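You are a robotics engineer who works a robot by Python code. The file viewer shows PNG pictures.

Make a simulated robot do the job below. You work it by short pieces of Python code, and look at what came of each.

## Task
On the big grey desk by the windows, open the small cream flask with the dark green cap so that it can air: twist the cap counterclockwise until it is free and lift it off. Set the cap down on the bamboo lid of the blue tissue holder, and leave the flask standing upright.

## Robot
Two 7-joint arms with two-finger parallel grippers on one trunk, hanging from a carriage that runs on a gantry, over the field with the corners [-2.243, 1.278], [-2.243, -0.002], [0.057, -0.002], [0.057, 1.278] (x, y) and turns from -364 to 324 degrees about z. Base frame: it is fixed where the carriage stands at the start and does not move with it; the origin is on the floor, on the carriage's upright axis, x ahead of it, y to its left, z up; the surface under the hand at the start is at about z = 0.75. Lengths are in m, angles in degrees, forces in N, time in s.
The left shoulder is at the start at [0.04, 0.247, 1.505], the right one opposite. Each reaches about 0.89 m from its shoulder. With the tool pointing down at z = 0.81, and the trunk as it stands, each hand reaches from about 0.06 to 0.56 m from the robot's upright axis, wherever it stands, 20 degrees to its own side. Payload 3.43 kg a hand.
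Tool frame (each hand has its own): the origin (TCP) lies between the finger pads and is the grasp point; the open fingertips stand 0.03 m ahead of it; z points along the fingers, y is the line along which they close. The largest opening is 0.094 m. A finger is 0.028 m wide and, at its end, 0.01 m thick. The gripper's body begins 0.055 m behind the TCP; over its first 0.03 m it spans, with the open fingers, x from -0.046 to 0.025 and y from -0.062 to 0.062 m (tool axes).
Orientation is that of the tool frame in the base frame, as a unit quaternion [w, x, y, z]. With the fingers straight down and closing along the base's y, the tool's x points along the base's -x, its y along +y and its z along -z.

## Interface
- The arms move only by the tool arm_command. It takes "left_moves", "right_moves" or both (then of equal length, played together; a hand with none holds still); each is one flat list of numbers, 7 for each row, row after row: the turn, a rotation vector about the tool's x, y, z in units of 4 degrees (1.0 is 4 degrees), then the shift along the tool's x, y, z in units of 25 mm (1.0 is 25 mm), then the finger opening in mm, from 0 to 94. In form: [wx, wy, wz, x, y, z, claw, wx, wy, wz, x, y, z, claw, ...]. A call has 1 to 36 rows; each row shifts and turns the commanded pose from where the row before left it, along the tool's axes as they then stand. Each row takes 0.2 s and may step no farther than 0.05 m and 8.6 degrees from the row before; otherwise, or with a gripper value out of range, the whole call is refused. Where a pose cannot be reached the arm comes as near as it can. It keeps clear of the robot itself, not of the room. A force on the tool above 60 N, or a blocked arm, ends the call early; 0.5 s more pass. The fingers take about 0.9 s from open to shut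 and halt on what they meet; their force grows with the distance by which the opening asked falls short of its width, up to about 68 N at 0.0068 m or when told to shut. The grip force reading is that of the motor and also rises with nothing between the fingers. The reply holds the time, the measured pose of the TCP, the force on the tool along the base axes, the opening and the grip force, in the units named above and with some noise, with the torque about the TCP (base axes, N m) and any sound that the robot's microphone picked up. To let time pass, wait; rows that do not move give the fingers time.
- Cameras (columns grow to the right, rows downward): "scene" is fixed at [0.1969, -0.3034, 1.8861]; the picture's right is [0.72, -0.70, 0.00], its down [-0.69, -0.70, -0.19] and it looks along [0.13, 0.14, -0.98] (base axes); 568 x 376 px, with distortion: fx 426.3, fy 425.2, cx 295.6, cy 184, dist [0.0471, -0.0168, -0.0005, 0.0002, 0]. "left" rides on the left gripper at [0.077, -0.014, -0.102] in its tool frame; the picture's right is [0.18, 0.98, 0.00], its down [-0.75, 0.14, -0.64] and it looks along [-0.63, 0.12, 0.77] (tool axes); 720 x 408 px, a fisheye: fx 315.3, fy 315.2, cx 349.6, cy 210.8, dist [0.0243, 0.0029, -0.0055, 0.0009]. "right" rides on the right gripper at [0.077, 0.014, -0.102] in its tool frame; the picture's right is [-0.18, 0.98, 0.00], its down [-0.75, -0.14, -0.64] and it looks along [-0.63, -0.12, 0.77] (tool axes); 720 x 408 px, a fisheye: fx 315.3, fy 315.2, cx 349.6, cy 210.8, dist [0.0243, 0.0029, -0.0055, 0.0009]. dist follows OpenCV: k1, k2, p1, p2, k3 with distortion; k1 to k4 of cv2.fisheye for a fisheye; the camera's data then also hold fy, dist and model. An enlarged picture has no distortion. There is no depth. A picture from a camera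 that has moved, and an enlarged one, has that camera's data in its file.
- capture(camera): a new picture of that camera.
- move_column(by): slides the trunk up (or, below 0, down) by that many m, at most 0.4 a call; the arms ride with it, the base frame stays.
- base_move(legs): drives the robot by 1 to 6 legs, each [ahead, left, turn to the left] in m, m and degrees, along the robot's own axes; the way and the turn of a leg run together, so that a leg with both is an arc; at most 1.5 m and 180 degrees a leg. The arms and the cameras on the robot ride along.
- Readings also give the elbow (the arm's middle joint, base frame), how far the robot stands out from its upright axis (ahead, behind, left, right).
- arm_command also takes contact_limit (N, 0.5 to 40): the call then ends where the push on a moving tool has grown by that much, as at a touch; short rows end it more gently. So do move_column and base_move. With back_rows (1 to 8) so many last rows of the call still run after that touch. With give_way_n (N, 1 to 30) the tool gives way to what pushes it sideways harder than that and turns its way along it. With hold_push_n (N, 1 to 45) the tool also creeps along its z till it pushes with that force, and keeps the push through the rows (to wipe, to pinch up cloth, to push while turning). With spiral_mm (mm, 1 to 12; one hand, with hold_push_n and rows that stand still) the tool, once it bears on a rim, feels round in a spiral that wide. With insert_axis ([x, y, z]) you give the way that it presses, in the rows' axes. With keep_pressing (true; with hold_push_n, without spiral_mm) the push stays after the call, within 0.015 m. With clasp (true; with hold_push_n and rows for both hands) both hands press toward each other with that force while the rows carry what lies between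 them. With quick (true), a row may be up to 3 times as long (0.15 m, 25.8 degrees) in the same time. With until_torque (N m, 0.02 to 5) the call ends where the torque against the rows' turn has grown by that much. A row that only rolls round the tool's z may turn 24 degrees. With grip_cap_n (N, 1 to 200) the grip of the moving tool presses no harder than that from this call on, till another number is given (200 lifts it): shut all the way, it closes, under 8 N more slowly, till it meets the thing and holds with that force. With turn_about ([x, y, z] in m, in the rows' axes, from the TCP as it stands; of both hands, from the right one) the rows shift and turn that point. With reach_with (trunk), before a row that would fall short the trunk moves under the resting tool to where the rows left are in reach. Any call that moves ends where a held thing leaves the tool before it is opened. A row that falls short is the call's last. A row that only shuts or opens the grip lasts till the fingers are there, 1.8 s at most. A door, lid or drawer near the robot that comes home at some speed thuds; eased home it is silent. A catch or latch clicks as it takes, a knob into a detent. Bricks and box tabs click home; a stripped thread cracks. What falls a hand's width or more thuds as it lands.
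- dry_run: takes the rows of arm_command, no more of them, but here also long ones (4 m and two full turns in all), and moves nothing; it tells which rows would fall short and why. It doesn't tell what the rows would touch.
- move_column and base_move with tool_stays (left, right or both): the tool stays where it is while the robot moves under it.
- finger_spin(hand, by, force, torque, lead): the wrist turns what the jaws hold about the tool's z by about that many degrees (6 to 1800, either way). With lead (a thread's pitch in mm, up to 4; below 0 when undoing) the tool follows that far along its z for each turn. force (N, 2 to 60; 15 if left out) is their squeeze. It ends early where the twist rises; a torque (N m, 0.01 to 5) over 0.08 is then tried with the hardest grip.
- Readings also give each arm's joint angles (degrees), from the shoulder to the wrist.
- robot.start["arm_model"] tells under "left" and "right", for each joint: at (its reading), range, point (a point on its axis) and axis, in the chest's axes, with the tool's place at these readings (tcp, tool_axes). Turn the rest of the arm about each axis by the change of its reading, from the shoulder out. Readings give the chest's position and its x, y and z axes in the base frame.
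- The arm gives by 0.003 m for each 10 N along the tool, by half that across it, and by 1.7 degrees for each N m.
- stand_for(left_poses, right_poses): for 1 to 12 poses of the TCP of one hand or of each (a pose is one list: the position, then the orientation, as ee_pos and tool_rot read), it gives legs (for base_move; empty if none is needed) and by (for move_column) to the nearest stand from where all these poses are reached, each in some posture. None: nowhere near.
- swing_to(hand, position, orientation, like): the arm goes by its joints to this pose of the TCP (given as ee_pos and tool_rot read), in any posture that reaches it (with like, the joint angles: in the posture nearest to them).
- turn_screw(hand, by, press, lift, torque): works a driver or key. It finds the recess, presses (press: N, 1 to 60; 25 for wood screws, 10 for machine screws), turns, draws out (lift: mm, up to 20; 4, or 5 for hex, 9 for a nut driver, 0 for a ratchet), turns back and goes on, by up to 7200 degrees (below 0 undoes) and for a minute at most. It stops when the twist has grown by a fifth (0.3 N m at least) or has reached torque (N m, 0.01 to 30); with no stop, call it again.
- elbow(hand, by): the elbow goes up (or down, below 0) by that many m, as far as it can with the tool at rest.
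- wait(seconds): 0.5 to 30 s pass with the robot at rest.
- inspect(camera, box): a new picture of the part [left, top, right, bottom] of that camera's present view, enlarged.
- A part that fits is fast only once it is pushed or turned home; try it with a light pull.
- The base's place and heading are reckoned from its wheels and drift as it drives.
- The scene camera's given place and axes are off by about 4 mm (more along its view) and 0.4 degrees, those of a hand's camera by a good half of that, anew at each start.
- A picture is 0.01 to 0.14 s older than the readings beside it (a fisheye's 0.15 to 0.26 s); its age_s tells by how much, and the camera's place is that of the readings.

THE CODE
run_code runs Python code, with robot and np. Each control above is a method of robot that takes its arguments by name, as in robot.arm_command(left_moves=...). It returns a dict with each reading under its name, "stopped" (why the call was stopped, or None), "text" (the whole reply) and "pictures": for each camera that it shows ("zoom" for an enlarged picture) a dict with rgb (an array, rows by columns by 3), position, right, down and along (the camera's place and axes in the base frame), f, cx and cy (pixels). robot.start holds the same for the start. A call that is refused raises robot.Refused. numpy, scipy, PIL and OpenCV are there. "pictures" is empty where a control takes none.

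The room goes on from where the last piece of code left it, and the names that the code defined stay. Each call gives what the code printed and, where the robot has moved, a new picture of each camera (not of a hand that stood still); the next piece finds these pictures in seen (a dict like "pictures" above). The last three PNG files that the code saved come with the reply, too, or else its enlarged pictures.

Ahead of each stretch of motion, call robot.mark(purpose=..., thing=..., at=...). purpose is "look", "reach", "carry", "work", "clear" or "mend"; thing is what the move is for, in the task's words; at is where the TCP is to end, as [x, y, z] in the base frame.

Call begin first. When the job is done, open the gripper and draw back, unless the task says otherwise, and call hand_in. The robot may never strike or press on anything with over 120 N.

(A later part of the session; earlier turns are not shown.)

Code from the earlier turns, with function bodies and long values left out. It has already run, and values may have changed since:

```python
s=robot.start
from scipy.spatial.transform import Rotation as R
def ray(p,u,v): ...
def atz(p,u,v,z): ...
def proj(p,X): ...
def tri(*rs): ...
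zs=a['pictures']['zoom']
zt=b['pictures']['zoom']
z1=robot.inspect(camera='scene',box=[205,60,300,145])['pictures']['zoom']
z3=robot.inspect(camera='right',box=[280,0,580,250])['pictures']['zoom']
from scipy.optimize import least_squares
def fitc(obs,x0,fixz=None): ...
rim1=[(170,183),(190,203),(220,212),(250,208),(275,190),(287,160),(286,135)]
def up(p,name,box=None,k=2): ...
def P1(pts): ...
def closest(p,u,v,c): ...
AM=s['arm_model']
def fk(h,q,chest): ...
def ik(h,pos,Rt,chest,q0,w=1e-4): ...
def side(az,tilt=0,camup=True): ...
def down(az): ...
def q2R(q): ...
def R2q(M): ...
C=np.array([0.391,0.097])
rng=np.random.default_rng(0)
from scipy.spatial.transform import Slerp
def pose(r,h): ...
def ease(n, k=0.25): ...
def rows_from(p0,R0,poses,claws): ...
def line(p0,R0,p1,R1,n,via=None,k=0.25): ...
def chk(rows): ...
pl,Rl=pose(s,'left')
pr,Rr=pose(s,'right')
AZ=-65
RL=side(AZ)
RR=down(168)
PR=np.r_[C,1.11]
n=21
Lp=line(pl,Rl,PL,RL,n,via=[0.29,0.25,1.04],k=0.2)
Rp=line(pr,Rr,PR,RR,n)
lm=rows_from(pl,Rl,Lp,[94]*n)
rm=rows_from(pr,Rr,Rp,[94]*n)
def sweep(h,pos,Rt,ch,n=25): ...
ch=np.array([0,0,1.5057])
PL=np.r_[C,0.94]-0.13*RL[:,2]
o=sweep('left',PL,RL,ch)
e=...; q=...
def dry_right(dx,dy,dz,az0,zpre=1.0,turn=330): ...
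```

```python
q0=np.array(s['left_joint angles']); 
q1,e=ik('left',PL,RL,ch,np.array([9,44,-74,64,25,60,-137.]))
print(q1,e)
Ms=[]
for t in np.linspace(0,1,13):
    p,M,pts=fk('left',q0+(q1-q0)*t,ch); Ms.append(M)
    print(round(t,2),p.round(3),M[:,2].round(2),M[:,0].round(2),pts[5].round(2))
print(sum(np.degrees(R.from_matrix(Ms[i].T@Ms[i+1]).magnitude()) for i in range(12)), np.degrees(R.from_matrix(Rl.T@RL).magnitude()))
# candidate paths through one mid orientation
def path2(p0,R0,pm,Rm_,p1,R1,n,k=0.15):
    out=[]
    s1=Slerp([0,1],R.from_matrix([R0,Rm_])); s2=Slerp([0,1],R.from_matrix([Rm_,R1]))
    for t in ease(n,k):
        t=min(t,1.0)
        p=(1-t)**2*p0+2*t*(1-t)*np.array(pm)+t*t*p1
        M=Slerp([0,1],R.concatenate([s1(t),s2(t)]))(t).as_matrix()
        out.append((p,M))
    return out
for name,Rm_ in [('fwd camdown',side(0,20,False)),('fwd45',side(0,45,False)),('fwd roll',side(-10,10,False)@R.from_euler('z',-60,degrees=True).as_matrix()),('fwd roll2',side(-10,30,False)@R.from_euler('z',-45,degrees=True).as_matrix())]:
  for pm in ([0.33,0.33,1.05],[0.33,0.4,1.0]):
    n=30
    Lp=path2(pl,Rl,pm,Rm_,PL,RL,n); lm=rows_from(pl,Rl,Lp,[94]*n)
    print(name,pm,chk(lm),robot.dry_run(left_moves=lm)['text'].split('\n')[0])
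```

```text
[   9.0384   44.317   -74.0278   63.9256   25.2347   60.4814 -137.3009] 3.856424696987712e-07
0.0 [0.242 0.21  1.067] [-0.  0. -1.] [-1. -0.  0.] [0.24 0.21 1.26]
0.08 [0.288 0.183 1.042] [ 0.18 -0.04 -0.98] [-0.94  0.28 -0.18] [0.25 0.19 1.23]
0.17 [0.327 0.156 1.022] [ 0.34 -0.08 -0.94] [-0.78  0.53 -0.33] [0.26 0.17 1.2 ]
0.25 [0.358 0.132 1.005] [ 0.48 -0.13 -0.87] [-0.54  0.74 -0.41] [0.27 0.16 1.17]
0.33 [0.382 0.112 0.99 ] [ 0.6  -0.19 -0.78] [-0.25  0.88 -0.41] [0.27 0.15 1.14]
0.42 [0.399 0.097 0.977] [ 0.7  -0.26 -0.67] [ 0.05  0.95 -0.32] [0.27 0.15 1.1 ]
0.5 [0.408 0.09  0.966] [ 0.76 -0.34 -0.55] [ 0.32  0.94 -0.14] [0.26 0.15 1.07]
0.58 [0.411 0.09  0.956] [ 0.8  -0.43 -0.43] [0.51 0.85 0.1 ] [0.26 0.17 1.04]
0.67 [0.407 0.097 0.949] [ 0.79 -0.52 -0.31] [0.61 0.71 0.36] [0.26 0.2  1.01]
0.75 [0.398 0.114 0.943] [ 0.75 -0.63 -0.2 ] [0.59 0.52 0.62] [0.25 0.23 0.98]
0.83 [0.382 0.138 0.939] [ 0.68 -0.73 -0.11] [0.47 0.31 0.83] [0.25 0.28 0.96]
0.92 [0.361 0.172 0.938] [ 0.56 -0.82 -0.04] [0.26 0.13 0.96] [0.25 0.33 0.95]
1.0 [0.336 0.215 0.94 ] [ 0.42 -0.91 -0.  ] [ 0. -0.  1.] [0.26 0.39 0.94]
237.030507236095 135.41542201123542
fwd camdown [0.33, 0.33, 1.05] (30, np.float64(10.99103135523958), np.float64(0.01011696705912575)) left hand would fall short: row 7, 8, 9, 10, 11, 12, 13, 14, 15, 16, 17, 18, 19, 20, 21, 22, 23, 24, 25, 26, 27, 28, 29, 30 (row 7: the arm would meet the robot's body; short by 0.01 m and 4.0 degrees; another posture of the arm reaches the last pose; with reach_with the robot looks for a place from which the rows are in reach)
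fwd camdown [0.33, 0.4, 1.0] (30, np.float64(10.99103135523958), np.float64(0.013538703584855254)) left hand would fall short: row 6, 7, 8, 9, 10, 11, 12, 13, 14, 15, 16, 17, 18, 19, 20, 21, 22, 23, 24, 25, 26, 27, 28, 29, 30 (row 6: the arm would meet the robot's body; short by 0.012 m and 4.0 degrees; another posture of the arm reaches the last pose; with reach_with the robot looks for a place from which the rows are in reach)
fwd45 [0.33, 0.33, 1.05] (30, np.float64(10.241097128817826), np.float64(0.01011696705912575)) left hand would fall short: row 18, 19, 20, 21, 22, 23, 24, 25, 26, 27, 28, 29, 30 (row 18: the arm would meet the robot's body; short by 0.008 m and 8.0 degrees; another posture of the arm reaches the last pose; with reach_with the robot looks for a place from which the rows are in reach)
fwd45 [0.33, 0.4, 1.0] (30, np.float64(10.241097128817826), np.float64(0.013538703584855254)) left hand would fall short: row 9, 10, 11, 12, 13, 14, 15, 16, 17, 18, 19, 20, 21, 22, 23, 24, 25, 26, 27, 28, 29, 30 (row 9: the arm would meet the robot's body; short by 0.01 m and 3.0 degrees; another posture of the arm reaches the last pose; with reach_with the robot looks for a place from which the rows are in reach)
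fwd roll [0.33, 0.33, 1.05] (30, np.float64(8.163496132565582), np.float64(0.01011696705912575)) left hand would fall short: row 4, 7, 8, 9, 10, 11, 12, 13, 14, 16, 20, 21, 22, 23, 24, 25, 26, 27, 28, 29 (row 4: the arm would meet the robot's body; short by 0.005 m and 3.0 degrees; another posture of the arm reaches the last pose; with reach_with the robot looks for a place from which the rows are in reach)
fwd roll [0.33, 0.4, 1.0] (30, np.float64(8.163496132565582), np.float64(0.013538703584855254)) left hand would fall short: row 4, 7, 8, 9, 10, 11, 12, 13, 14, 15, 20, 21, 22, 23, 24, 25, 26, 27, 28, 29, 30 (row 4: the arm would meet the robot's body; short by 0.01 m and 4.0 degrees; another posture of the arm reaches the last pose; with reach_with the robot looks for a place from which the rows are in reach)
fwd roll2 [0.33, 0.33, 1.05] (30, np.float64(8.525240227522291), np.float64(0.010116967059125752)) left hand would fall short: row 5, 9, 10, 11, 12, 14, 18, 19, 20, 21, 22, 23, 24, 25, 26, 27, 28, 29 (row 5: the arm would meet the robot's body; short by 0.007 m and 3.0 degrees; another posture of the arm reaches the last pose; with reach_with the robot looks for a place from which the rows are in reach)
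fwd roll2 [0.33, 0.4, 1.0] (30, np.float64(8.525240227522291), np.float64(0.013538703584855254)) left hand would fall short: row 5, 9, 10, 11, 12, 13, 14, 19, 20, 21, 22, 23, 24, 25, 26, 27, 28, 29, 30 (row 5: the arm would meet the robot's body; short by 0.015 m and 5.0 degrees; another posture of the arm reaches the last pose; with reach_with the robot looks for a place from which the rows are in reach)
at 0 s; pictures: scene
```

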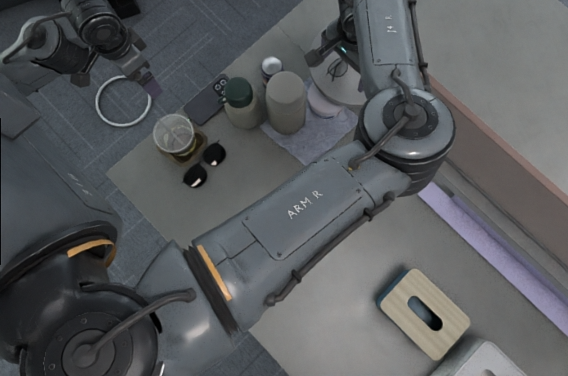

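```python
from scipy.optimize import minimize
def jpath(a,ts):
    return [q0+(q1-q0)*t+np.array(a)*4*t*(1-t) for t in ts]
ts=np.linspace(0,1,16)
def cost(a):
    P=[fk('left',q,ch) for q in jpath(a,ts)]
    rot=sum(np.degrees(R.from_matrix(P[i][1].T@P[i+1][1]).magnitude()) for i in range(15))
    ref=[(1-t)**2*pl+2*t*(1-t)*np.array([0.32,0.25,1.05])+t*t*PL for t in ts]
    dev=sum(np.sum((p[0]-r)**2) for p,r in zip(P,ref))
    return rot/100+dev*300+1e-4*np.sum(np.array(a)**2)
o=minimize(cost,np.zeros(7),method='Powell',options={'maxiter':6,'xtol':1e-2}); A=o.x; print(A.round(1),o.fun)
def resample(a,n):
    T=np.linspace(0,1,121); P=[fk('left',q,ch) for q in jpath(a,T)]
    S=np.r_[0,np.cumsum([R.from_matrix(P[i][1].T@P[i+1][1]).magnitude() for i in range(120)])]
    print('total deg',np.degrees(S[-1]))
    tt=np.interp(ease(n,0.1)*S[-1],S,T); d0=pl-P[0][0]
    out=[]
    for t,q in zip(tt,jpath(a,tt)):
        p,M,_=fk('left',q,ch); out.append((p+(1-t)*d0,M))
    return out
n=27
Lp=resample(A,n); lm=rows_from(pl,Rl,Lp,[94]*n); print(chk(lm))
for p,M in Lp[::2]: print(p.round(3),M[:,2].round(2),M[:,0].round(2))
print(robot.dry_run(left_moves=lm)['text'].split('\n')[0])
```

```text
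[-18.1  28.    2.2  24.8  14.4  -7.5   2.8] 2.7970481380021806
total deg 234.90331413707312
(27, np.float64(9.365527934207565), np.float64(0.008776784922342972))
[0.245 0.214 1.067] [ 0.03  0.01 -1.  ] [-1.    0.04 -0.03]
[0.256 0.226 1.066] [ 0.17  0.05 -0.98] [-0.95  0.28 -0.15]
[0.268 0.231 1.064] [ 0.32  0.05 -0.95] [-0.8   0.55 -0.24]
[0.28  0.231 1.059] [ 0.46  0.02 -0.89] [-0.58  0.77 -0.28]
[0.291 0.23  1.051] [ 0.57 -0.04 -0.82] [-0.3   0.92 -0.25]
[0.301 0.229 1.041] [ 0.67 -0.11 -0.74] [-0.02  0.99 -0.16]
[0.309 0.229 1.029] [ 0.74 -0.19 -0.64] [ 0.24  0.97 -0.01]
[0.315 0.23  1.016] [ 0.79 -0.28 -0.54] [0.44 0.88 0.19]
[0.319 0.231 1.002] [ 0.81 -0.39 -0.43] [0.56 0.72 0.41]
[0.321 0.231 0.987] [ 0.8  -0.51 -0.33] [0.59 0.53 0.61]
[0.323 0.229 0.971] [ 0.74 -0.63 -0.23] [0.52 0.32 0.79]
[0.325 0.224 0.956] [ 0.65 -0.75 -0.13] [0.36 0.15 0.92]
[0.33  0.218 0.944] [ 0.51 -0.86 -0.04] [0.13 0.03 0.99]
[0.336 0.215 0.94 ] [ 0.42 -0.91 -0.  ] [ 0. -0.  1.]
every row is in reach
at 0 s; pictures: scene
```

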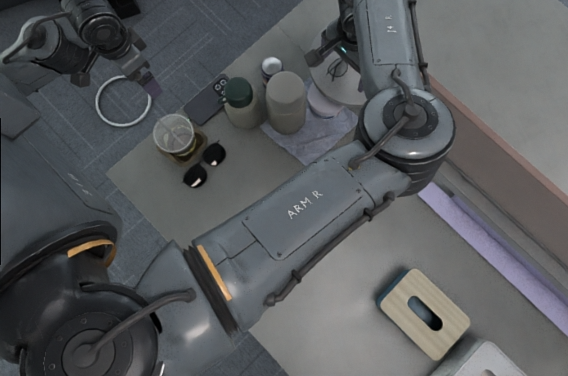

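```python
n=31
Lp=resample(A,n); lm=rows_from(pl,Rl,Lp,[94]*n)
RR=down(195); PR=np.r_[C,1.085]
Rp=line(pr,Rr,PR,RR,n); rm=rows_from(pr,Rr,Rp,[94]*n)
print(chk(lm),chk(rm))
d=robot.dry_run(left_moves=lm,right_moves=rm)['text']; print(d)
if 'fall short' not in d and chk(lm)[1]<8.6:
    robot.mark(purpose='reach',thing='cream flask with the dark green cap',at=[float(x) for x in PL])
    r=robot.arm_command(left_moves=lm,right_moves=rm); print(r['text'])
```

```text
total deg 234.90331413707312
(31, np.float64(8.15546151766746), np.float64(0.007804355862331611)) (31, np.float64(0.5900266463646774), np.float64(0.009687407036604666))
every row is in reach
t: 6.7
left_ee_pos: [0.3335, 0.2144, 0.9389]
left_tool_rot: [0.381, 0.595, -0.381, 0.597]
left_force: [0.2, 0.0, -0.1]
left_ft_torque: [0.01, 0.03, 0.02]
left_width: 0.094
left_grip_force: 0.0
left_joint angles: [11.0, 43.7, -79.3, 62.2, 33.4, 59.9, -131.5]
left_elbow: [0.096, 0.4595, 1.2451]
right_ee_pos: [0.3904, 0.0965, 1.0862]
right_tool_rot: [0.001, -0.133, 0.991, -0.001]
right_force: [-0.2, -0.3, 0.6]
right_ft_torque: [0.05, -0.03, -0.01]
right_width: 0.0943
right_grip_force: 0.1
right_joint angles: [77.9, -6.5, -104.0, 79.1, -75.4, -9.6, 160.8]
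right_elbow: [0.3648, -0.1776, 1.4304]
left joints allow a turn about the tool's z of: [80.0, -360.0]
right joints allow a turn about the tool's z of: [10.0, -360.0]
trunk travel left (down, up): [-0.658, 0.123]
robot x, y, heading: [0.0006, -0.0025, 0.1]
stands out: [0.453, 0.094, 0.529, 0.31]
chest position: [-0.0002, 0.0001, 1.505]
chest axes: [[1.0, 0.0, -0.0002], [0.0, 1.0, 0.0], [0.0002, 0.0, 1.0]]
at 7 s; pictures: scene, right, left
```

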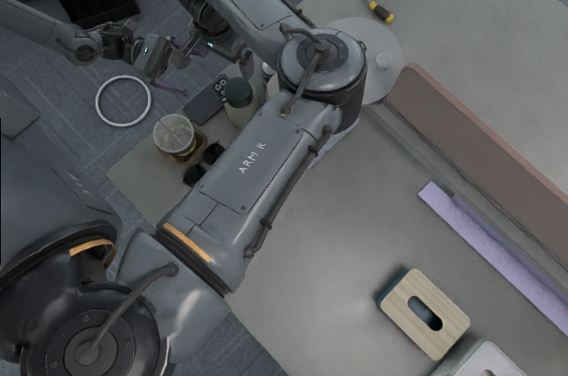

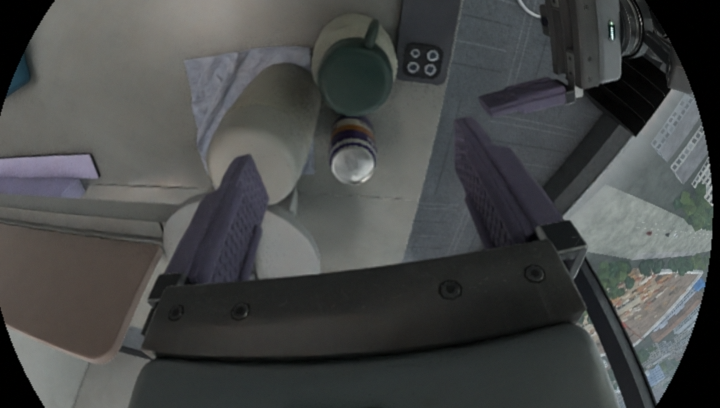

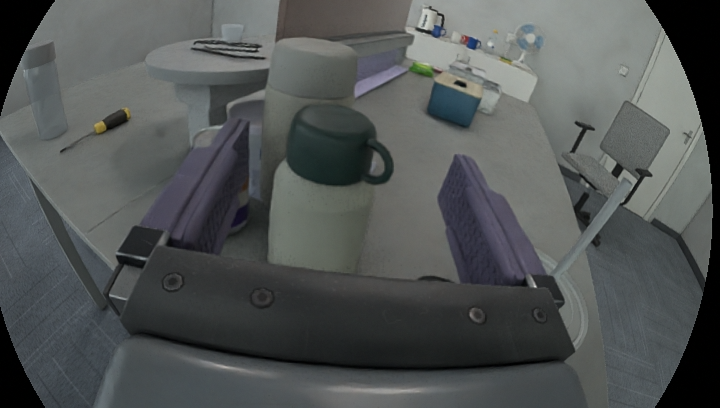

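```python
r1=r; S1=dict(seen)
yl=robot.inspect(camera='left',box=[235,90,425,280])['pictures']['zoom']
yr=robot.inspect(camera='right',box=[295,0,415,125])['pictures']['zoom']
yt=robot.inspect(camera='left',box=[410,50,510,140])['pictures']['zoom']
for z in (yl,yr,yt): print({k:v for k,v in z.items() if k!='rgb'},z['rgb'].shape)
```

```text
{'position': array([0.3041, 0.3138, 1.0157]), 'right': array([-0.8916, -0.4146,  0.1823]), 'down': array([-0.3965,  0.52  , -0.7566]), 'along': array([ 0.2189, -0.7468, -0.628 ]), 'f': 1101.5, 'cx': 438.4, 'cy': 463.0, 'age_s': 0.171} (720, 720, 3)
{'position': array([0.3117, 0.0899, 1.1879]), 'right': array([-0.0802,  0.9967, -0.0002]), 'down': array([0.7618, 0.0614, 0.6449]), 'along': array([ 0.6427,  0.0516, -0.7643]), 'f': 1403.8, 'cx': 330.7, 'cy': 1111.2, 'age_s': 0.178} (720, 720, 3)
{'position': array([0.3041, 0.3138, 1.0157]), 'right': array([-0.8916, -0.4146,  0.1823]), 'down': array([-0.3965,  0.52  , -0.7566]), 'along': array([ 0.2189, -0.7468, -0.628 ]), 'f': 1747.9, 'cx': -344.5, 'cy': 1095.5, 'age_s': 0.171} (720, 720, 3)
at 7 s; pictures: 031_zoom.png, 032_zoom.png, 033_zoom.png
```

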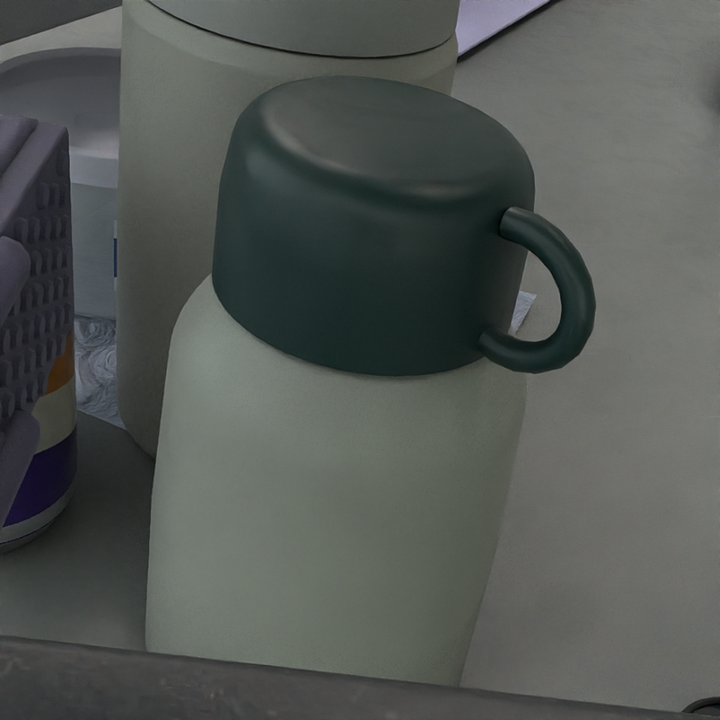

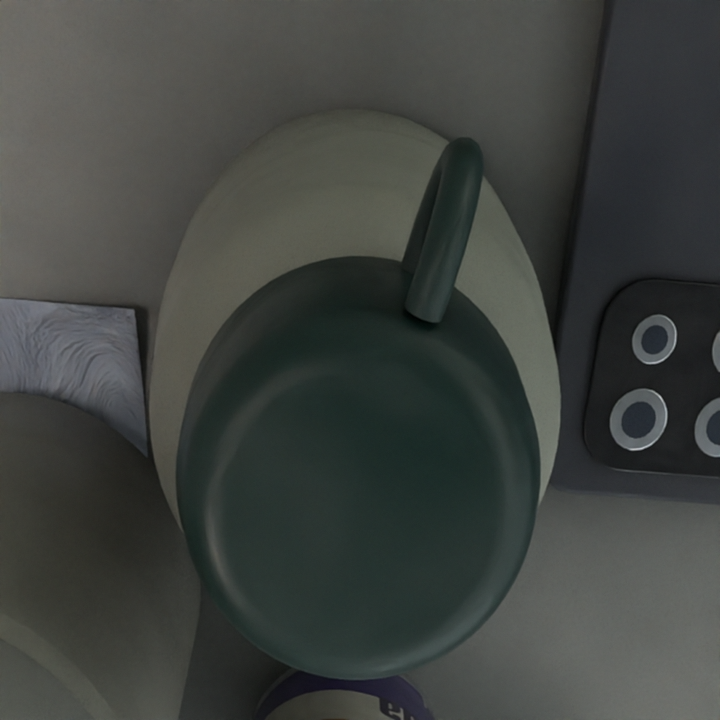

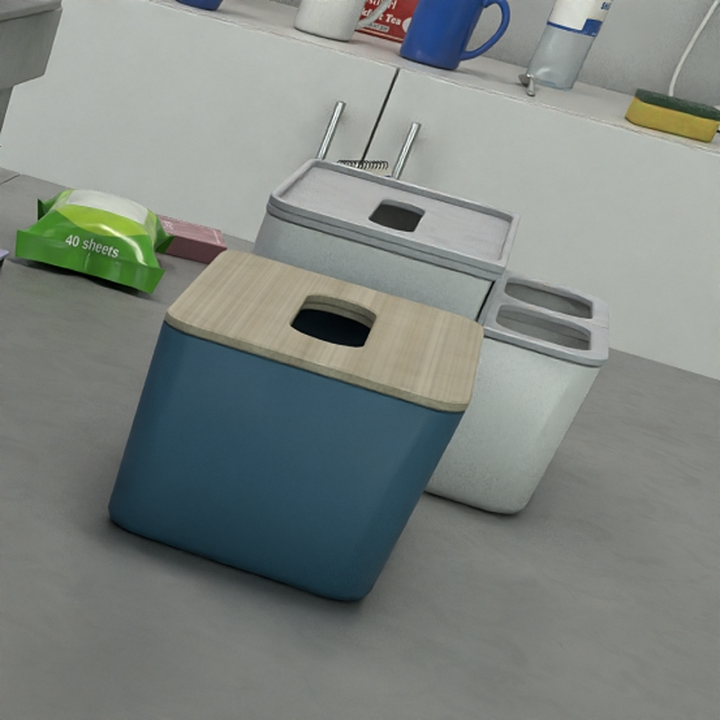

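```python
rimL=[(213,286),(230,316),(262,342),(300,359),(350,372),(400,376),(440,372),(475,361)]
rimR=[(190,385),(215,330),(255,289),(300,266),(350,256),(390,259),(480,312),(510,360)]
print('rim L+R',fitc([(yl,rimL),(yr,rimR)],[.39,.1,.035,.885]))
print('rim L+R+scene',fitc([(yl,rimL),(yr,rimR),(z1,rim1)],[.39,.1,.035,.885]))
for z in (.88,.885,.89): print(z,fitc([(yl,rimL)],[.39,.1,.035,.885],z),fitc([(yr,rimR)],[.39,.1,.035,.885],z))
topL=[(262,95),(295,80),(335,76),(385,80),(430,89),(475,108),(505,130)]
topR=[(188,550),(215,607),(260,650),(310,673),(360,679),(420,668),(470,636),(510,583),(532,530)]
print('top',fitc([(yl,topL),(yr,topR)],[.39,.1,.03,.925]))
print('loop top att',tri(ray(yl,505,220),ray(yr,423,317)),'tip',tri(ray(yl,592,312),ray(yr,466,140)))
bl=[(200,288),(175,325),(166,380),(158,450),(151,520),(148,580),(146,640)]
br=[(526,400),(518,450),(506,505),(492,560),(477,620),(462,680)]
for c0 in ([0.391,0.097],[0.393,0.099]):
    print(c0)
    print('L',np.array([closest(yl,u,v,c0) for u,v in bl]).tolist())
    print('R',np.array([closest(yl,u,v,c0) for u,v in br]).tolist())
    print('cap',np.array([closest(yl,u,v,c0) for u,v in [(213,265),(218,200),(228,150),(534,180),(530,235),(519,295)]]).tolist())
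    print('top cam',np.array([closest(yr,u,v,c0) for u,v in [(148,390),(150,440),(162,490),(561,400),(557,450),(545,490)]]).tolist())
print('slot',tri(ray(zt,257,203),ray(yt,335,318)))
print('corner near',tri(ray(zt,228,80),ray(yt,167,315)),tri(ray(zt,135,183),ray(yt,463,405)))
print('corner far',tri(ray(zt,381,228),ray(yt,228,250)),tri(ray(zt,288,333),ray(yt,481,324)))
```

```text
rim L+R (array([0.3949, 0.1013, 0.0359, 0.878 ]), np.float64(0.00022456063933371656))
rim L+R+scene (array([0.3945, 0.1003, 0.036 , 0.8773]), np.float64(0.0020897128215589048))
0.88 (array([0.3936, 0.1043, 0.0355]), np.float64(0.0002226202579873951)) (array([0.3941, 0.1012, 0.0354]), np.float64(0.00016576910255979016))
0.885 (array([0.3903, 0.112 , 0.0342]), np.float64(0.00021441637026452937)) (array([0.3927, 0.101 , 0.0349]), np.float64(0.0001630774870350904))
0.89 (array([0.387 , 0.1197, 0.0329]), np.float64(0.00020621421338323093)) (array([0.3914, 0.1008, 0.0343]), np.float64(0.0001603856154679395))
top (array([0.3946, 0.1015, 0.032 , 0.9166]), np.float64(0.0014283598600488868))
loop top att (array([0.3621, 0.11  , 0.9123]), [np.float64(1.657397519432409e-05), np.float64(1.6573975194380837e-05)]) tip (array([0.3375, 0.1148, 0.9023]), [np.float64(0.0003884707234598844), np.float64(0.0003884707234598305)])
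[0.391, 0.097]
L [[0.8729, 0.044], [0.8627, 0.0494], [0.8463, 0.0511], [0.8237, 0.0525], [0.7986, 0.0538], [0.7747, 0.0542], [0.7483, 0.0544]]
R [[0.8571, 0.0403], [0.8414, 0.042], [0.8225, 0.0431], [0.8016, 0.0438], [0.7767, 0.0447], [0.7492, 0.0457]]
cap [[0.8792, 0.0413], [0.896, 0.0411], [0.908, 0.0396], [0.9135, 0.0283], [0.9005, 0.0306], [0.8848, 0.0317]]
top cam [[0.9161, 0.0372], [0.9369, 0.034], [0.9525, 0.0298], [0.9465, 0.0421], [0.9605, 0.0386], [0.9684, 0.0348]]
[0.393, 0.099]
L [[0.8733, 0.0412], [0.863, 0.0466], [0.8467, 0.0483], [0.8241, 0.0497], [0.7991, 0.051], [0.7753, 0.0515], [0.7489, 0.0516]]
R [[0.8582, 0.0427], [0.8426, 0.0443], [0.8238, 0.0455], [0.8031, 0.0462], [0.7783, 0.0471], [0.7511, 0.0481]]
cap [[0.8795, 0.0386], [0.8963, 0.0383], [0.9083, 0.0369], [0.9142, 0.0308], [0.9013, 0.033], [0.8857, 0.0341]]
top cam [[0.912, 0.0398], [0.9328, 0.0366], [0.9483, 0.0322], [0.9364, 0.0417], [0.9514, 0.038], [0.96, 0.0341]]
slot (array([ 0.341 , -0.5905,  0.8404]), [np.float64(0.0017782909037685971), np.float64(0.0017782909037686765)])
corner near (array([ 0.4009, -0.5039,  0.8392]), [np.float64(0.003621168725070911), np.float64(0.0036211687250708416)]) (array([ 0.2775, -0.507 ,  0.8399]), [np.float64(0.00047214117271754136), np.float64(0.0004721411727173937)])
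corner far (array([ 0.4038, -0.6782,  0.8381]), [np.float64(0.004173043801612239), np.float64(0.00417304380161223)]) (array([ 0.2809, -0.6791,  0.8395]), [np.float64(0.000185955158721634), np.float64(0.00018595515872162004)])
at 7 s; pictures: none, as the robot has not moved
```

```python
C=np.array([0.3949,0.1013])
bl2=[(200,288),(185,305),(175,325),(170,350),(166,380),(158,450),(151,520),(148,580),(146,640)]
print('L',np.array([closest(yl,u,v,C) for u,v in bl2]).tolist())
print('R',np.array([closest(yl,u,v,C) for u,v in br]).tolist())
print('cap',np.array([closest(yl,u,v,C) for u,v in [(213,265),(218,200),(228,150),(534,180),(530,235),(519,295)]]).tolist())
def onplane(p,u,v,X0,nrm):
    o,d=ray(p,u,v); return o+d*((X0-o)@nrm)/(d@nrm)
ld=np.array([0.3375-C[0],0.1148-C[1],0]); ld/=np.linalg.norm(ld); print('loop az',np.degrees(np.arctan2(ld[1],ld[0])))
for u,v in [(515,207),(560,232),(595,305),(580,355),(540,373),(500,367)]:
    X=onplane(yl,u,v,np.r_[C,.9],np.cross(ld,[0,0,1])); print('loop r,z',round(np.hypot(*(X[:2]-C)),4),round(X[2],4))
fa=robot.inspect(camera='left',box=[125,105,275,265])['pictures']['zoom']
fb=robot.inspect(camera='left',box=[420,145,570,300])['pictures']['zoom']
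```

```text
L [[0.8738, 0.0384], [0.8692, 0.0416], [0.8636, 0.0438], [0.8563, 0.0447], [0.8473, 0.0454], [0.8248, 0.0469], [0.7998, 0.0482], [0.7761, 0.0486], [0.7498, 0.0487]]
R [[0.8595, 0.045], [0.8441, 0.0466], [0.8254, 0.0478], [0.8048, 0.0485], [0.7803, 0.0494], [0.7533, 0.0503]]
cap [[0.8801, 0.0357], [0.8968, 0.0355], [0.9088, 0.0341], [0.9149, 0.0332], [0.9021, 0.0354], [0.8867, 0.0365]]
loop az 166.76504386218053
loop r,z 0.0349 0.9154
loop r,z 0.0464 0.9151
loop r,z 0.0587 0.9041
loop r,z 0.0589 0.8917
loop r,z 0.0511 0.8824
loop r,z 0.0412 0.8782
at 7 s; pictures: 034_zoom.png, 035_zoom.png
```

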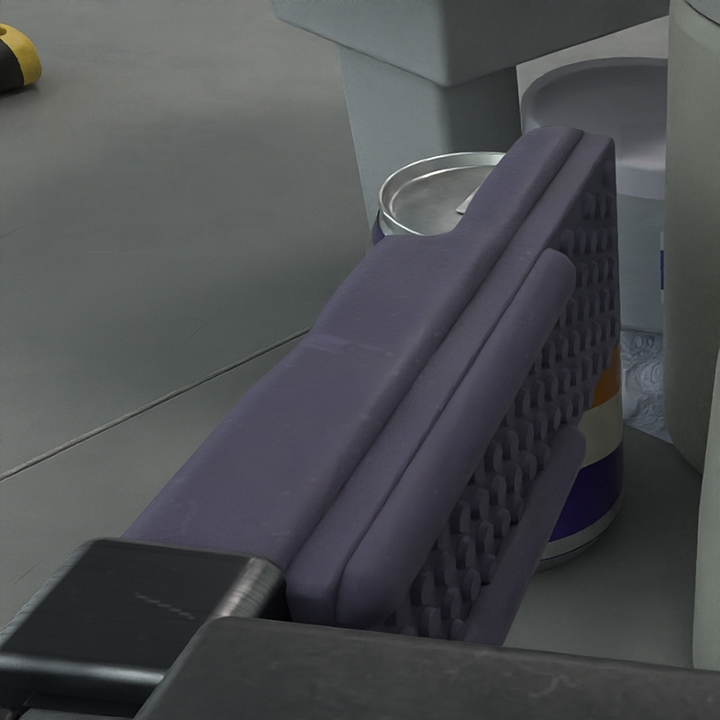

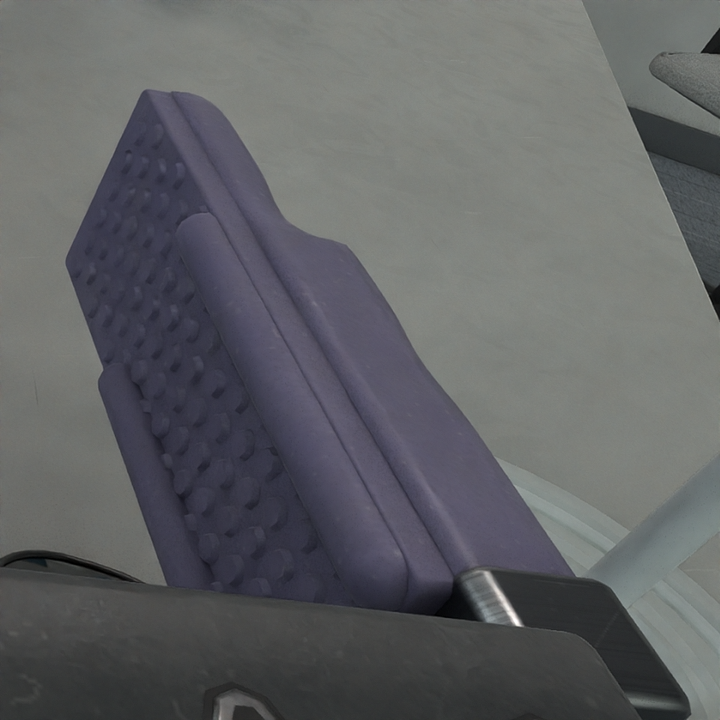

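```python
pl,Rl=pose(r1,'left')
def toolpt(p,u,v,y): 
    X=onplane(p,u,v,pl+y*Rl[:,1],Rl[:,1]); return Rl.T@(X-pl)
for nm,(u,v) in dict(tipup=(613,138),tiplow=(620,340),railup=(575,270),raillow=(584,440)).items(): print('A',nm,toolpt(fa,u,v,-0.047),toolpt(fa,u,v,-0.048))
for nm,(u,v) in dict(tipup=(146,90),tiplow=(66,262),railup=(178,230),raillow=(99,378)).items(): print('B',nm,toolpt(fb,u,v,0.047),toolpt(fb,u,v,0.048))
# symmetric solve: same x,z on both fingers, gap g, centre offset y0
for a_,b_ in (((613,138),(146,90)),((620,340),(66,262)),((575,270),(178,230)),((584,440),(99,378))):
    o=least_squares(lambda q:(toolpt(fa,*a_,q[0]-0.047)-toolpt(fb,*b_,q[0]+0.047))[[0,2]],[0.]); print(o.x,toolpt(fa,*a_,o.x[0]-0.047),o.fun)
print('flask in tool',Rl.T@(np.r_[C,0.939]-pl))
```

```text
A tipup [ 0.0203 -0.047   0.0158] [ 0.0185 -0.048   0.0196]
A tiplow [-0.0067 -0.047   0.0163] [-0.0094 -0.048   0.02  ]
A railup [ 0.0127 -0.047  -0.    ] [ 0.0107 -0.048   0.0032]
A raillow [-0.0098 -0.047  -0.0003] [-0.0125 -0.048   0.0029]
B tipup [0.0169 0.047  0.0241] [0.0159 0.048  0.0261]
B tiplow [-0.0104  0.047   0.0241] [-0.0118  0.048   0.0261]
B railup [0.0113 0.047  0.0023] [0.0102 0.048  0.004 ]
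B raillow [-0.012   0.047   0.0023] [-0.0134  0.048   0.004 ]
[-0.0014] [ 0.0178 -0.0484  0.021 ] [-0.0004 -0.0002]
[-0.0012] [-0.0099 -0.0482  0.0208] [-0.0012 -0.0008]
[-0.0005] [ 0.0117 -0.0475  0.0015] [-0. -0.]
[-0.0005] [-0.0113 -0.0475  0.0014] [-0. -0.]
flask in tool [-0.0002 -0.0082  0.1284]
at 7 s; pictures: none, as the robot has not moved
```

```python
robot.mark(purpose='reach',thing='cream flask with the dark green cap',at=[0.3335,0.2144,0.859])
r2=robot.move_column(by=-0.08); print(r2['text'])
wl=robot.inspect(camera='left',box=[215,10,455,280])['pictures']['zoom']
wr=robot.inspect(camera='right',box=[280,10,440,180])['pictures']['zoom']
```

```text
t: 8.2
left_ee_pos: [0.3356, 0.2142, 0.8601]
left_tool_rot: [0.38, 0.595, -0.38, 0.597]
left_force: [0.2, -0.5, -0.9]
left_ft_torque: [0.01, 0.0, -0.01]
left_width: 0.094
left_grip_force: 0.2
left_joint angles: [11.4, 43.9, -80.3, 62.6, 34.5, 59.4, -130.6]
left_elbow: [0.0951, 0.4625, 1.1661]
right_ee_pos: [0.3911, 0.096, 1.0063]
right_tool_rot: [0.001, -0.133, 0.991, 0.0]
right_force: [0.3, 0.5, 0.6]
right_ft_torque: [0.02, 0.01, -0.03]
right_width: 0.0943
right_grip_force: 0.0
right_joint angles: [78.6, -6.5, -104.4, 79.6, -75.1, -9.0, 161.2]
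right_elbow: [0.3636, -0.1761, 1.3494]
trunk travel left (down, up): [-0.578, 0.203]
robot x, y, heading: [0.0006, -0.0025, 0.1]
stands out: [0.452, 0.094, 0.53, 0.31]
chest position: [-0.0005, -0.0002, 1.4243]
chest axes: [[1.0, 0.0, 0.0002], [0.0, 1.0, -0.0001], [-0.0002, 0.0001, 1.0]]
at 8 s; pictures: scene, right, left, 037_zoom.png, 038_zoom.png
```

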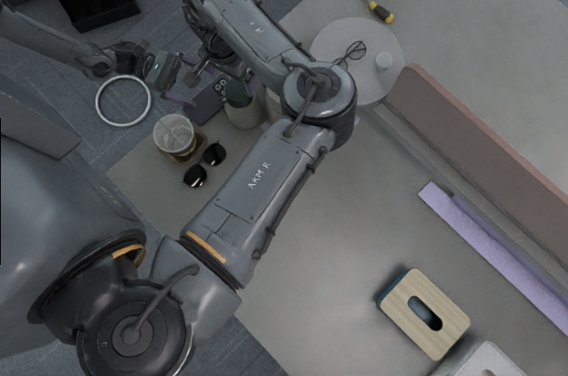

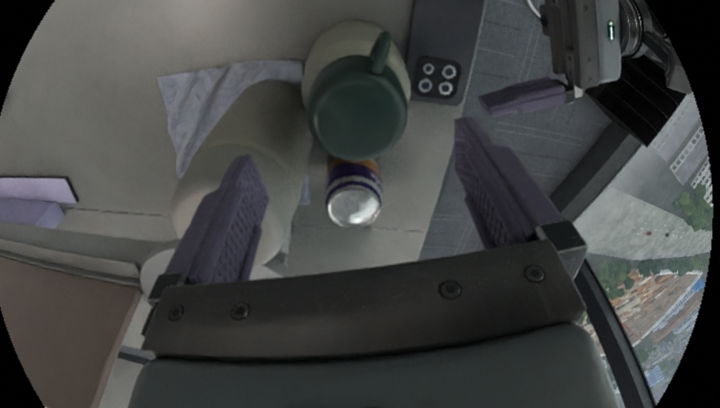

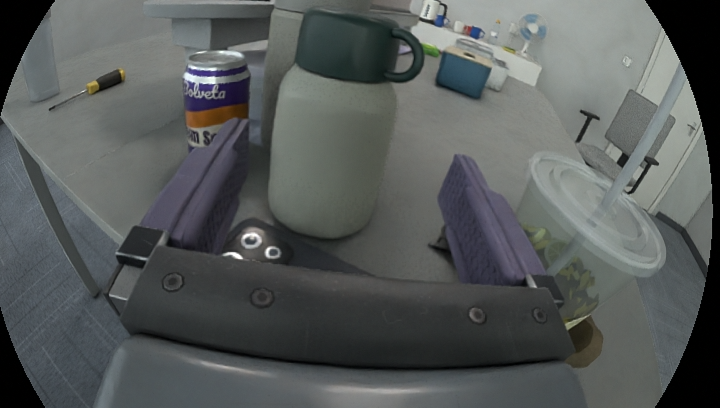

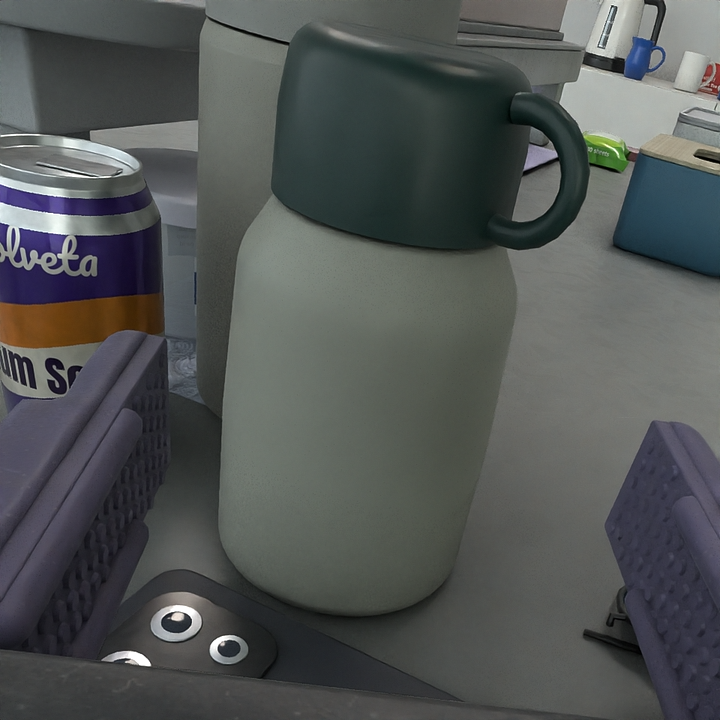

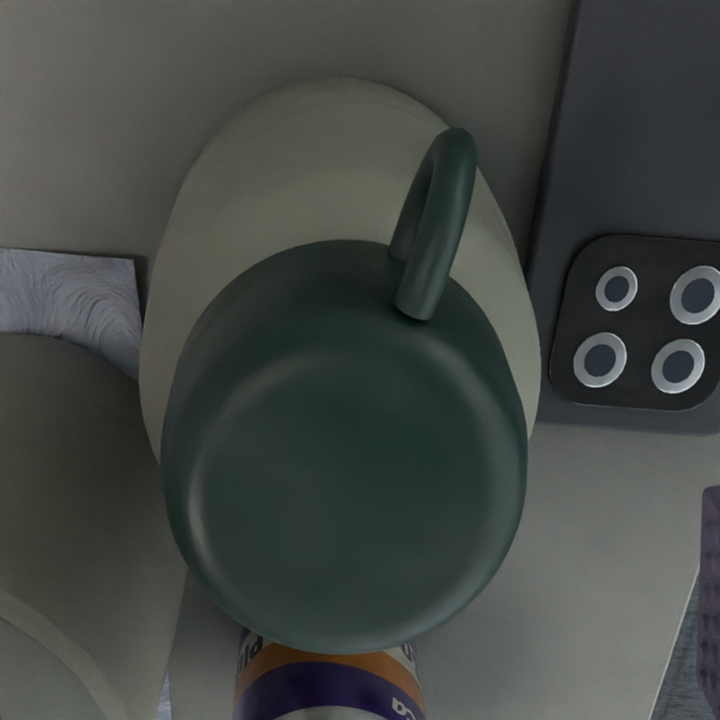

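```python
rimL2=[(273,194),(290,208),(320,223),(360,236),(400,245),(450,250),(485,248)]
rimR2=[(180,357),(205,310),(245,270),(290,248),(340,239),(380,243),(465,288),(497,335)]
print('rim2',fitc([(wl,rimL2),(wr,rimR2)],[.39,.1,.035,.88]))
print('rim left only',fitc([(wl,rimL2),(yl,rimL)],[.39,.1,.035,.88]))
print('rim right only',fitc([(wr,rimR2),(yr,rimR)],[.39,.1,.035,.88]))
print('rim all',fitc([(wl,rimL2),(wr,rimR2),(yl,rimL),(yr,rimR)],[.39,.1,.035,.88]))
b3=[(243,240),(235,272),(231,320),(226,380),(221,450),(219,520)]
b4=[(517,292),(513,335),(500,390),(486,450),(468,515),(455,565)]
print('L',np.array([closest(wl,u,v,C) for u,v in b3]).tolist())
print('R',np.array([closest(wl,u,v,C) for u,v in b4]).tolist())
print('cap',np.array([closest(wl,u,v,C) for u,v in [(272,185),(277,110),(284,65),(531,90),(526,160),(514,210)]]).tolist())
print('captop',[closest(wl,u,v,C) for u,v in [(400,35),(420,39)]])
for u,v in [(525,92),(587,160),(555,240),(520,250),(500,245)]:
    X=onplane(wl,u,v,np.r_[C,.9],np.cross(ld,[0,0,1])); print('loop r,z',round(np.hypot(*(X[:2]-C)),4),round(X[2],4))
print('base',fitc([(wl,[(240,575),(280,601),(330,614),(380,614),(420,602),(445,580)])],[.39,.1,.04,.75],.752))
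pl,Rl=pose(r2,'left'); print('flask in tool',Rl.T@(np.r_[C,0.859]-pl)); print(Rl)
print('left tip by right cam',tri(ray(seen['right'],481,96),ray(seen['left'],248,121)), pl+Rl@[0.014,-0.049,0.03])
```

```text
rim2 (array([0.397 , 0.1015, 0.0363, 0.8801]), np.float64(0.00044846330967918124))
rim left only (array([0.3935, 0.1074, 0.035 , 0.8817]), np.float64(0.0011397679526581883))
rim right only (array([0.3838, 0.0997, 0.0307, 0.916 ]), np.float64(0.0005299238474508854))
rim all (array([0.3959, 0.1023, 0.0366, 0.8804]), np.float64(0.002235286257030164))
L [[0.8647, 0.0454], [0.8551, 0.0475], [0.8397, 0.0482], [0.8185, 0.0493], [0.7905, 0.0504], [0.7581, 0.0505]]
R [[0.8653, 0.0411], [0.8521, 0.0436], [0.8328, 0.0447], [0.8092, 0.046], [0.7798, 0.0467], [0.7544, 0.0475]]
cap [[0.8808, 0.0379], [0.8997, 0.0378], [0.9102, 0.0367], [0.9168, 0.0297], [0.9007, 0.0332], [0.8874, 0.0336]]
captop [(np.float64(0.9218), np.float64(0.0074)), (np.float64(0.922), np.float64(0.002))]
loop r,z 0.0323 0.9174
loop r,z 0.054 0.9078
loop r,z 0.0521 0.8879
loop r,z 0.0429 0.8823
loop r,z 0.0364 0.8815
base (array([0.3981, 0.0997, 0.0496]), np.float64(0.0002671082057938076))
flask in tool [-0.0014 -0.0061  0.1274]
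[[-0.0024 -0.9066  0.422 ]
 [ 0.0015 -0.422  -0.9066]
 [ 1.     -0.0015  0.0024]]
left tip by right cam (array([0.3888, 0.2066, 0.8695]), [np.float64(0.006675469069770589), np.float64(0.006675469069770538)]) [0.3926 0.2077 0.8742]
at 8 s; pictures: none, as the robot has not moved
```

```python
def trow(d,n,claw,w=(0,0,0),k=0.3,lead=None):
    e=np.diff(np.r_[0,ease(n,k)]); out=[]
    for x in e: out+=[*(np.array(w)*x/4),*(np.array(d)*x/0.025),claw]
    return [float(v) for v in out]
n=6; e=np.diff(np.r_[0,ease(n,0.3)]); lat=np.array([.15,.35,.35,.15,0,0])
lm=[]
for a_,b_ in zip(e,lat): lm+=[0,0,0,0.002*b_/0.025,-0.0073*b_/0.025,0.076*a_/0.025,94]
lm=[float(v) for v in lm]
robot.mark(purpose='reach',thing='cream flask with the dark green cap',at=[float(x) for x in np.r_[C,0.862]-0.015*RL[:,2]])
r3=robot.arm_command(left_moves=lm); print(r3['text'])
vl=robot.inspect(camera='left',box=[200,0,500,280])['pictures']['zoom']
```

```text
t: 9.8
left_ee_pos: [0.3744, 0.1497, 0.8597]
left_tool_rot: [0.38, 0.595, -0.38, 0.597]
left_force: [-0.7, 0.1, 0.5]
left_ft_torque: [0.02, 0.01, 0.01]
left_width: 0.094
left_grip_force: 0.0
left_joint angles: [17.0, 38.0, -83.3, 62.2, 30.9, 52.8, -132.4]
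left_elbow: [0.1271, 0.431, 1.1529]
right_ee_pos: [0.3907, 0.0963, 1.0059]
right_tool_rot: [0.001, -0.133, 0.991, 0.0]
right_force: [-0.6, -0.1, -0.6]
right_ft_torque: [-0.02, -0.04, 0.04]
right_width: 0.0943
right_grip_force: 0.0
right_joint angles: [78.5, -6.6, -104.4, 79.6, -75.1, -9.0, 161.2]
right_elbow: [0.3636, -0.1761, 1.3494]
left joints allow a turn about the tool's z of: [80.0, -360.0]
trunk travel left (down, up): [-0.578, 0.203]
robot x, y, heading: [0.0006, -0.0025, 0.1]
stands out: [0.452, 0.094, 0.5, 0.31]
chest position: [-0.0007, -0.0001, 1.4243]
chest axes: [[1.0, 0.0, 0.0], [0.0, 1.0, 0.0], [0.0, 0.0, 1.0]]
at 10 s; pictures: scene, left, 041_zoom.png
```

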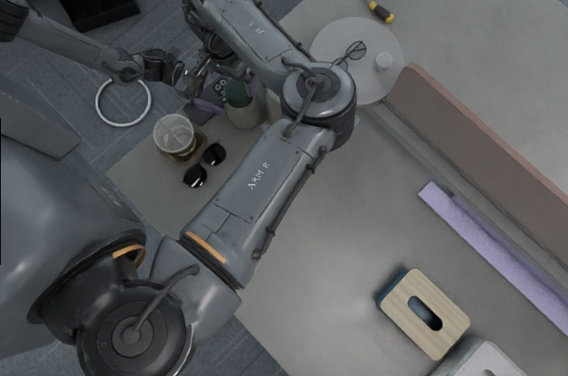

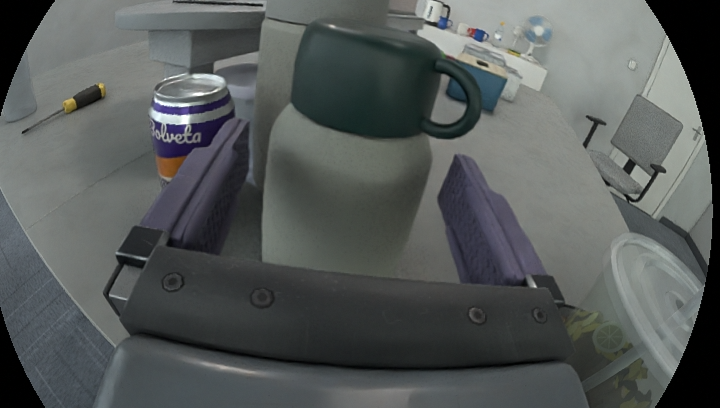

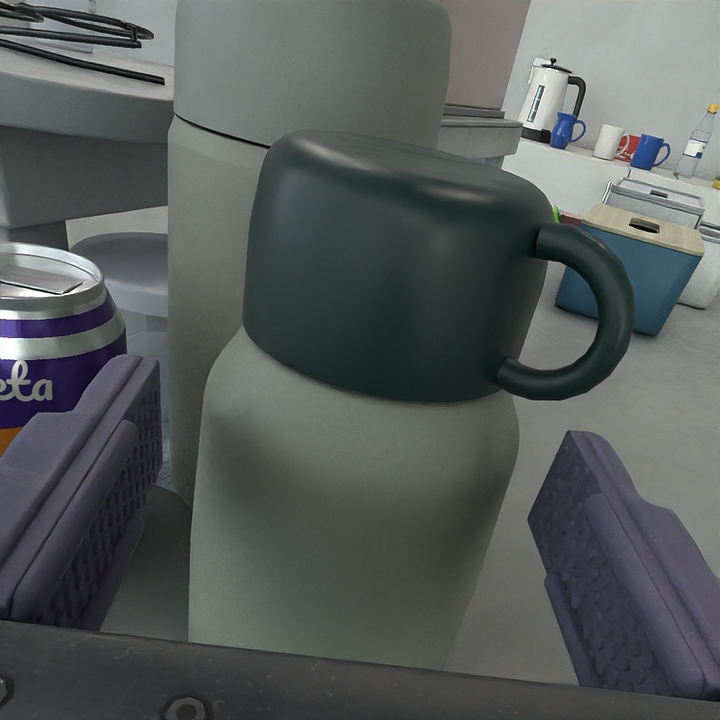

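```python
pl,Rl=pose(r3,'left')
rim3=[(244,325),(262,349),(300,372),(350,391),(400,400),(450,402),(490,395)]
def fit_sil(p,pairs):
    # axis from left/right silhouettes with known radius profile
    prof=lambda z: np.interp(z,[0.755,0.785,0.814,0.836,0.854,0.865],[0.049,0.0486,0.0477,0.0465,0.0455,0.0433])
    def res(c): 
        out=[]
        for u,v in pairs:
            o,d=ray(p,u,v); t=((c-o[:2])@d[:2])/(d[:2]@d[:2]); X=o+t*d; out.append(np.hypot(*(X[:2]-c))-prof(X[2]))
        return out
    o=least_squares(res,C); return o.x,np.round(o.fun,4)
sil=[(203,400),(198,450),(193,520),(190,580),(188,635),(517,455),(504,500),(485,560),(463,615),(447,660)]
c3,f3=fit_sil(vl,sil); print(c3,f3,'tool',Rl.T@(np.r_[c3,pl[2]]-pl))
for z in (0.877,0.879,0.881):
    x,e=fitc([(vl,rim3)],[.39,.1,.035,.88],z); print(z,x,e,Rl.T@(np.r_[x[:2],z]-pl))
print(np.array([closest(vl,u,v,c3) for u,v in sil]).tolist())
for u,v in [(634,305),(585,394),(545,401),(515,395)]:
    X=onplane(vl,u,v,np.r_[c3,.9],np.cross(ld,[0,0,1])); print('loop r,z',round(np.hypot(*(X[:2]-c3)),4),round(X[2]-pl[2],4))
```

```text
[0.3949 0.1007] [ 0.0004  0.0001 -0.0001 -0.0002 -0.0002  0.0001 -0.0003  0.0002 -0.0002
  0.0003] tool [-0.0001  0.0021  0.0531]
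0.877 [0.3981 0.0931 0.0373] 0.0003626229802193154 [0.0172 0.0023 0.0614]
0.879 [0.3964 0.0982 0.036 ] 0.00035047092637281035 [0.0192 0.0018 0.056 ]
0.881 [0.3946 0.1034 0.0348] 0.0003383271658384118 [0.0212 0.0012 0.0505]
[[0.8576, 0.0452], [0.8421, 0.0463], [0.8168, 0.0474], [0.7911, 0.0482], [0.7632, 0.0487], [0.8616, 0.0441], [0.8474, 0.0455], [0.8256, 0.0473], [0.8013, 0.0479], [0.7789, 0.049]]
loop r,z 0.0559 0.0485
loop r,z 0.0546 0.0286
loop r,z 0.0469 0.0234
loop r,z 0.0397 0.0216
at 10 s; pictures: none, as the robot has not moved
```

```python
def toolz(p,u,v,z,pl,Rl): return Rl.T@(onplane(p,u,v,pl+z*Rl[:,2],Rl[:,2])-pl)
for z in (0.03,0.027):
    print([toolz(vl,u,v,z,pl,Rl) for u,v in [(158,361),(162,462),(570,430),(528,518)]])
lm=trow([0.002,0.0028,0.014],3,94)
r4=robot.arm_command(left_moves=lm); print(r4['text'])
ul=robot.inspect(camera='left',box=[200,0,500,280])['pictures']['zoom']
```

```text
[array([ 0.0137, -0.05  ,  0.03  ]), array([-0.014 , -0.0497,  0.03  ]), array([0.0146, 0.0506, 0.03  ]), array([-0.0136,  0.0504,  0.03  ])]
[array([ 0.0152, -0.0492,  0.027 ]), array([-0.0119, -0.0489,  0.027 ]), array([0.016 , 0.0491, 0.027 ]), array([-0.0116,  0.049 ,  0.027 ])]
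t: 10.8
left_ee_pos: [0.3772, 0.135, 0.8631]
left_tool_rot: [0.38, 0.595, -0.38, 0.597]
left_force: [0.0, 0.3, 0.1]
left_ft_torque: [-0.02, 0.0, 0.0]
left_width: 0.094
left_grip_force: 0.2
left_joint angles: [17.7, 37.3, -84.1, 63.2, 30.5, 51.0, -133.0]
left_elbow: [0.1294, 0.4282, 1.148]
right_ee_pos: [0.3908, 0.0962, 1.0059]
right_tool_rot: [0.001, -0.133, 0.991, 0.0]
right_force: [0.3, -0.2, -0.1]
right_ft_torque: [0.01, -0.01, 0.0]
right_width: 0.0943
right_grip_force: 0.1
right_joint angles: [78.5, -6.5, -104.4, 79.6, -75.1, -9.0, 161.2]
right_elbow: [0.3636, -0.1761, 1.3494]
left joints allow a turn about the tool's z of: [80.0, -360.0]
trunk travel left (down, up): [-0.578, 0.203]
robot x, y, heading: [0.0006, -0.0025, 0.1]
stands out: [0.452, 0.094, 0.497, 0.31]
chest position: [-0.0007, -0.0001, 1.4243]
chest axes: [[1.0, 0.0, 0.0], [0.0, 1.0, 0.0], [0.0, 0.0, 1.0]]
at 11 s; pictures: scene, left, 044_zoom.png
```

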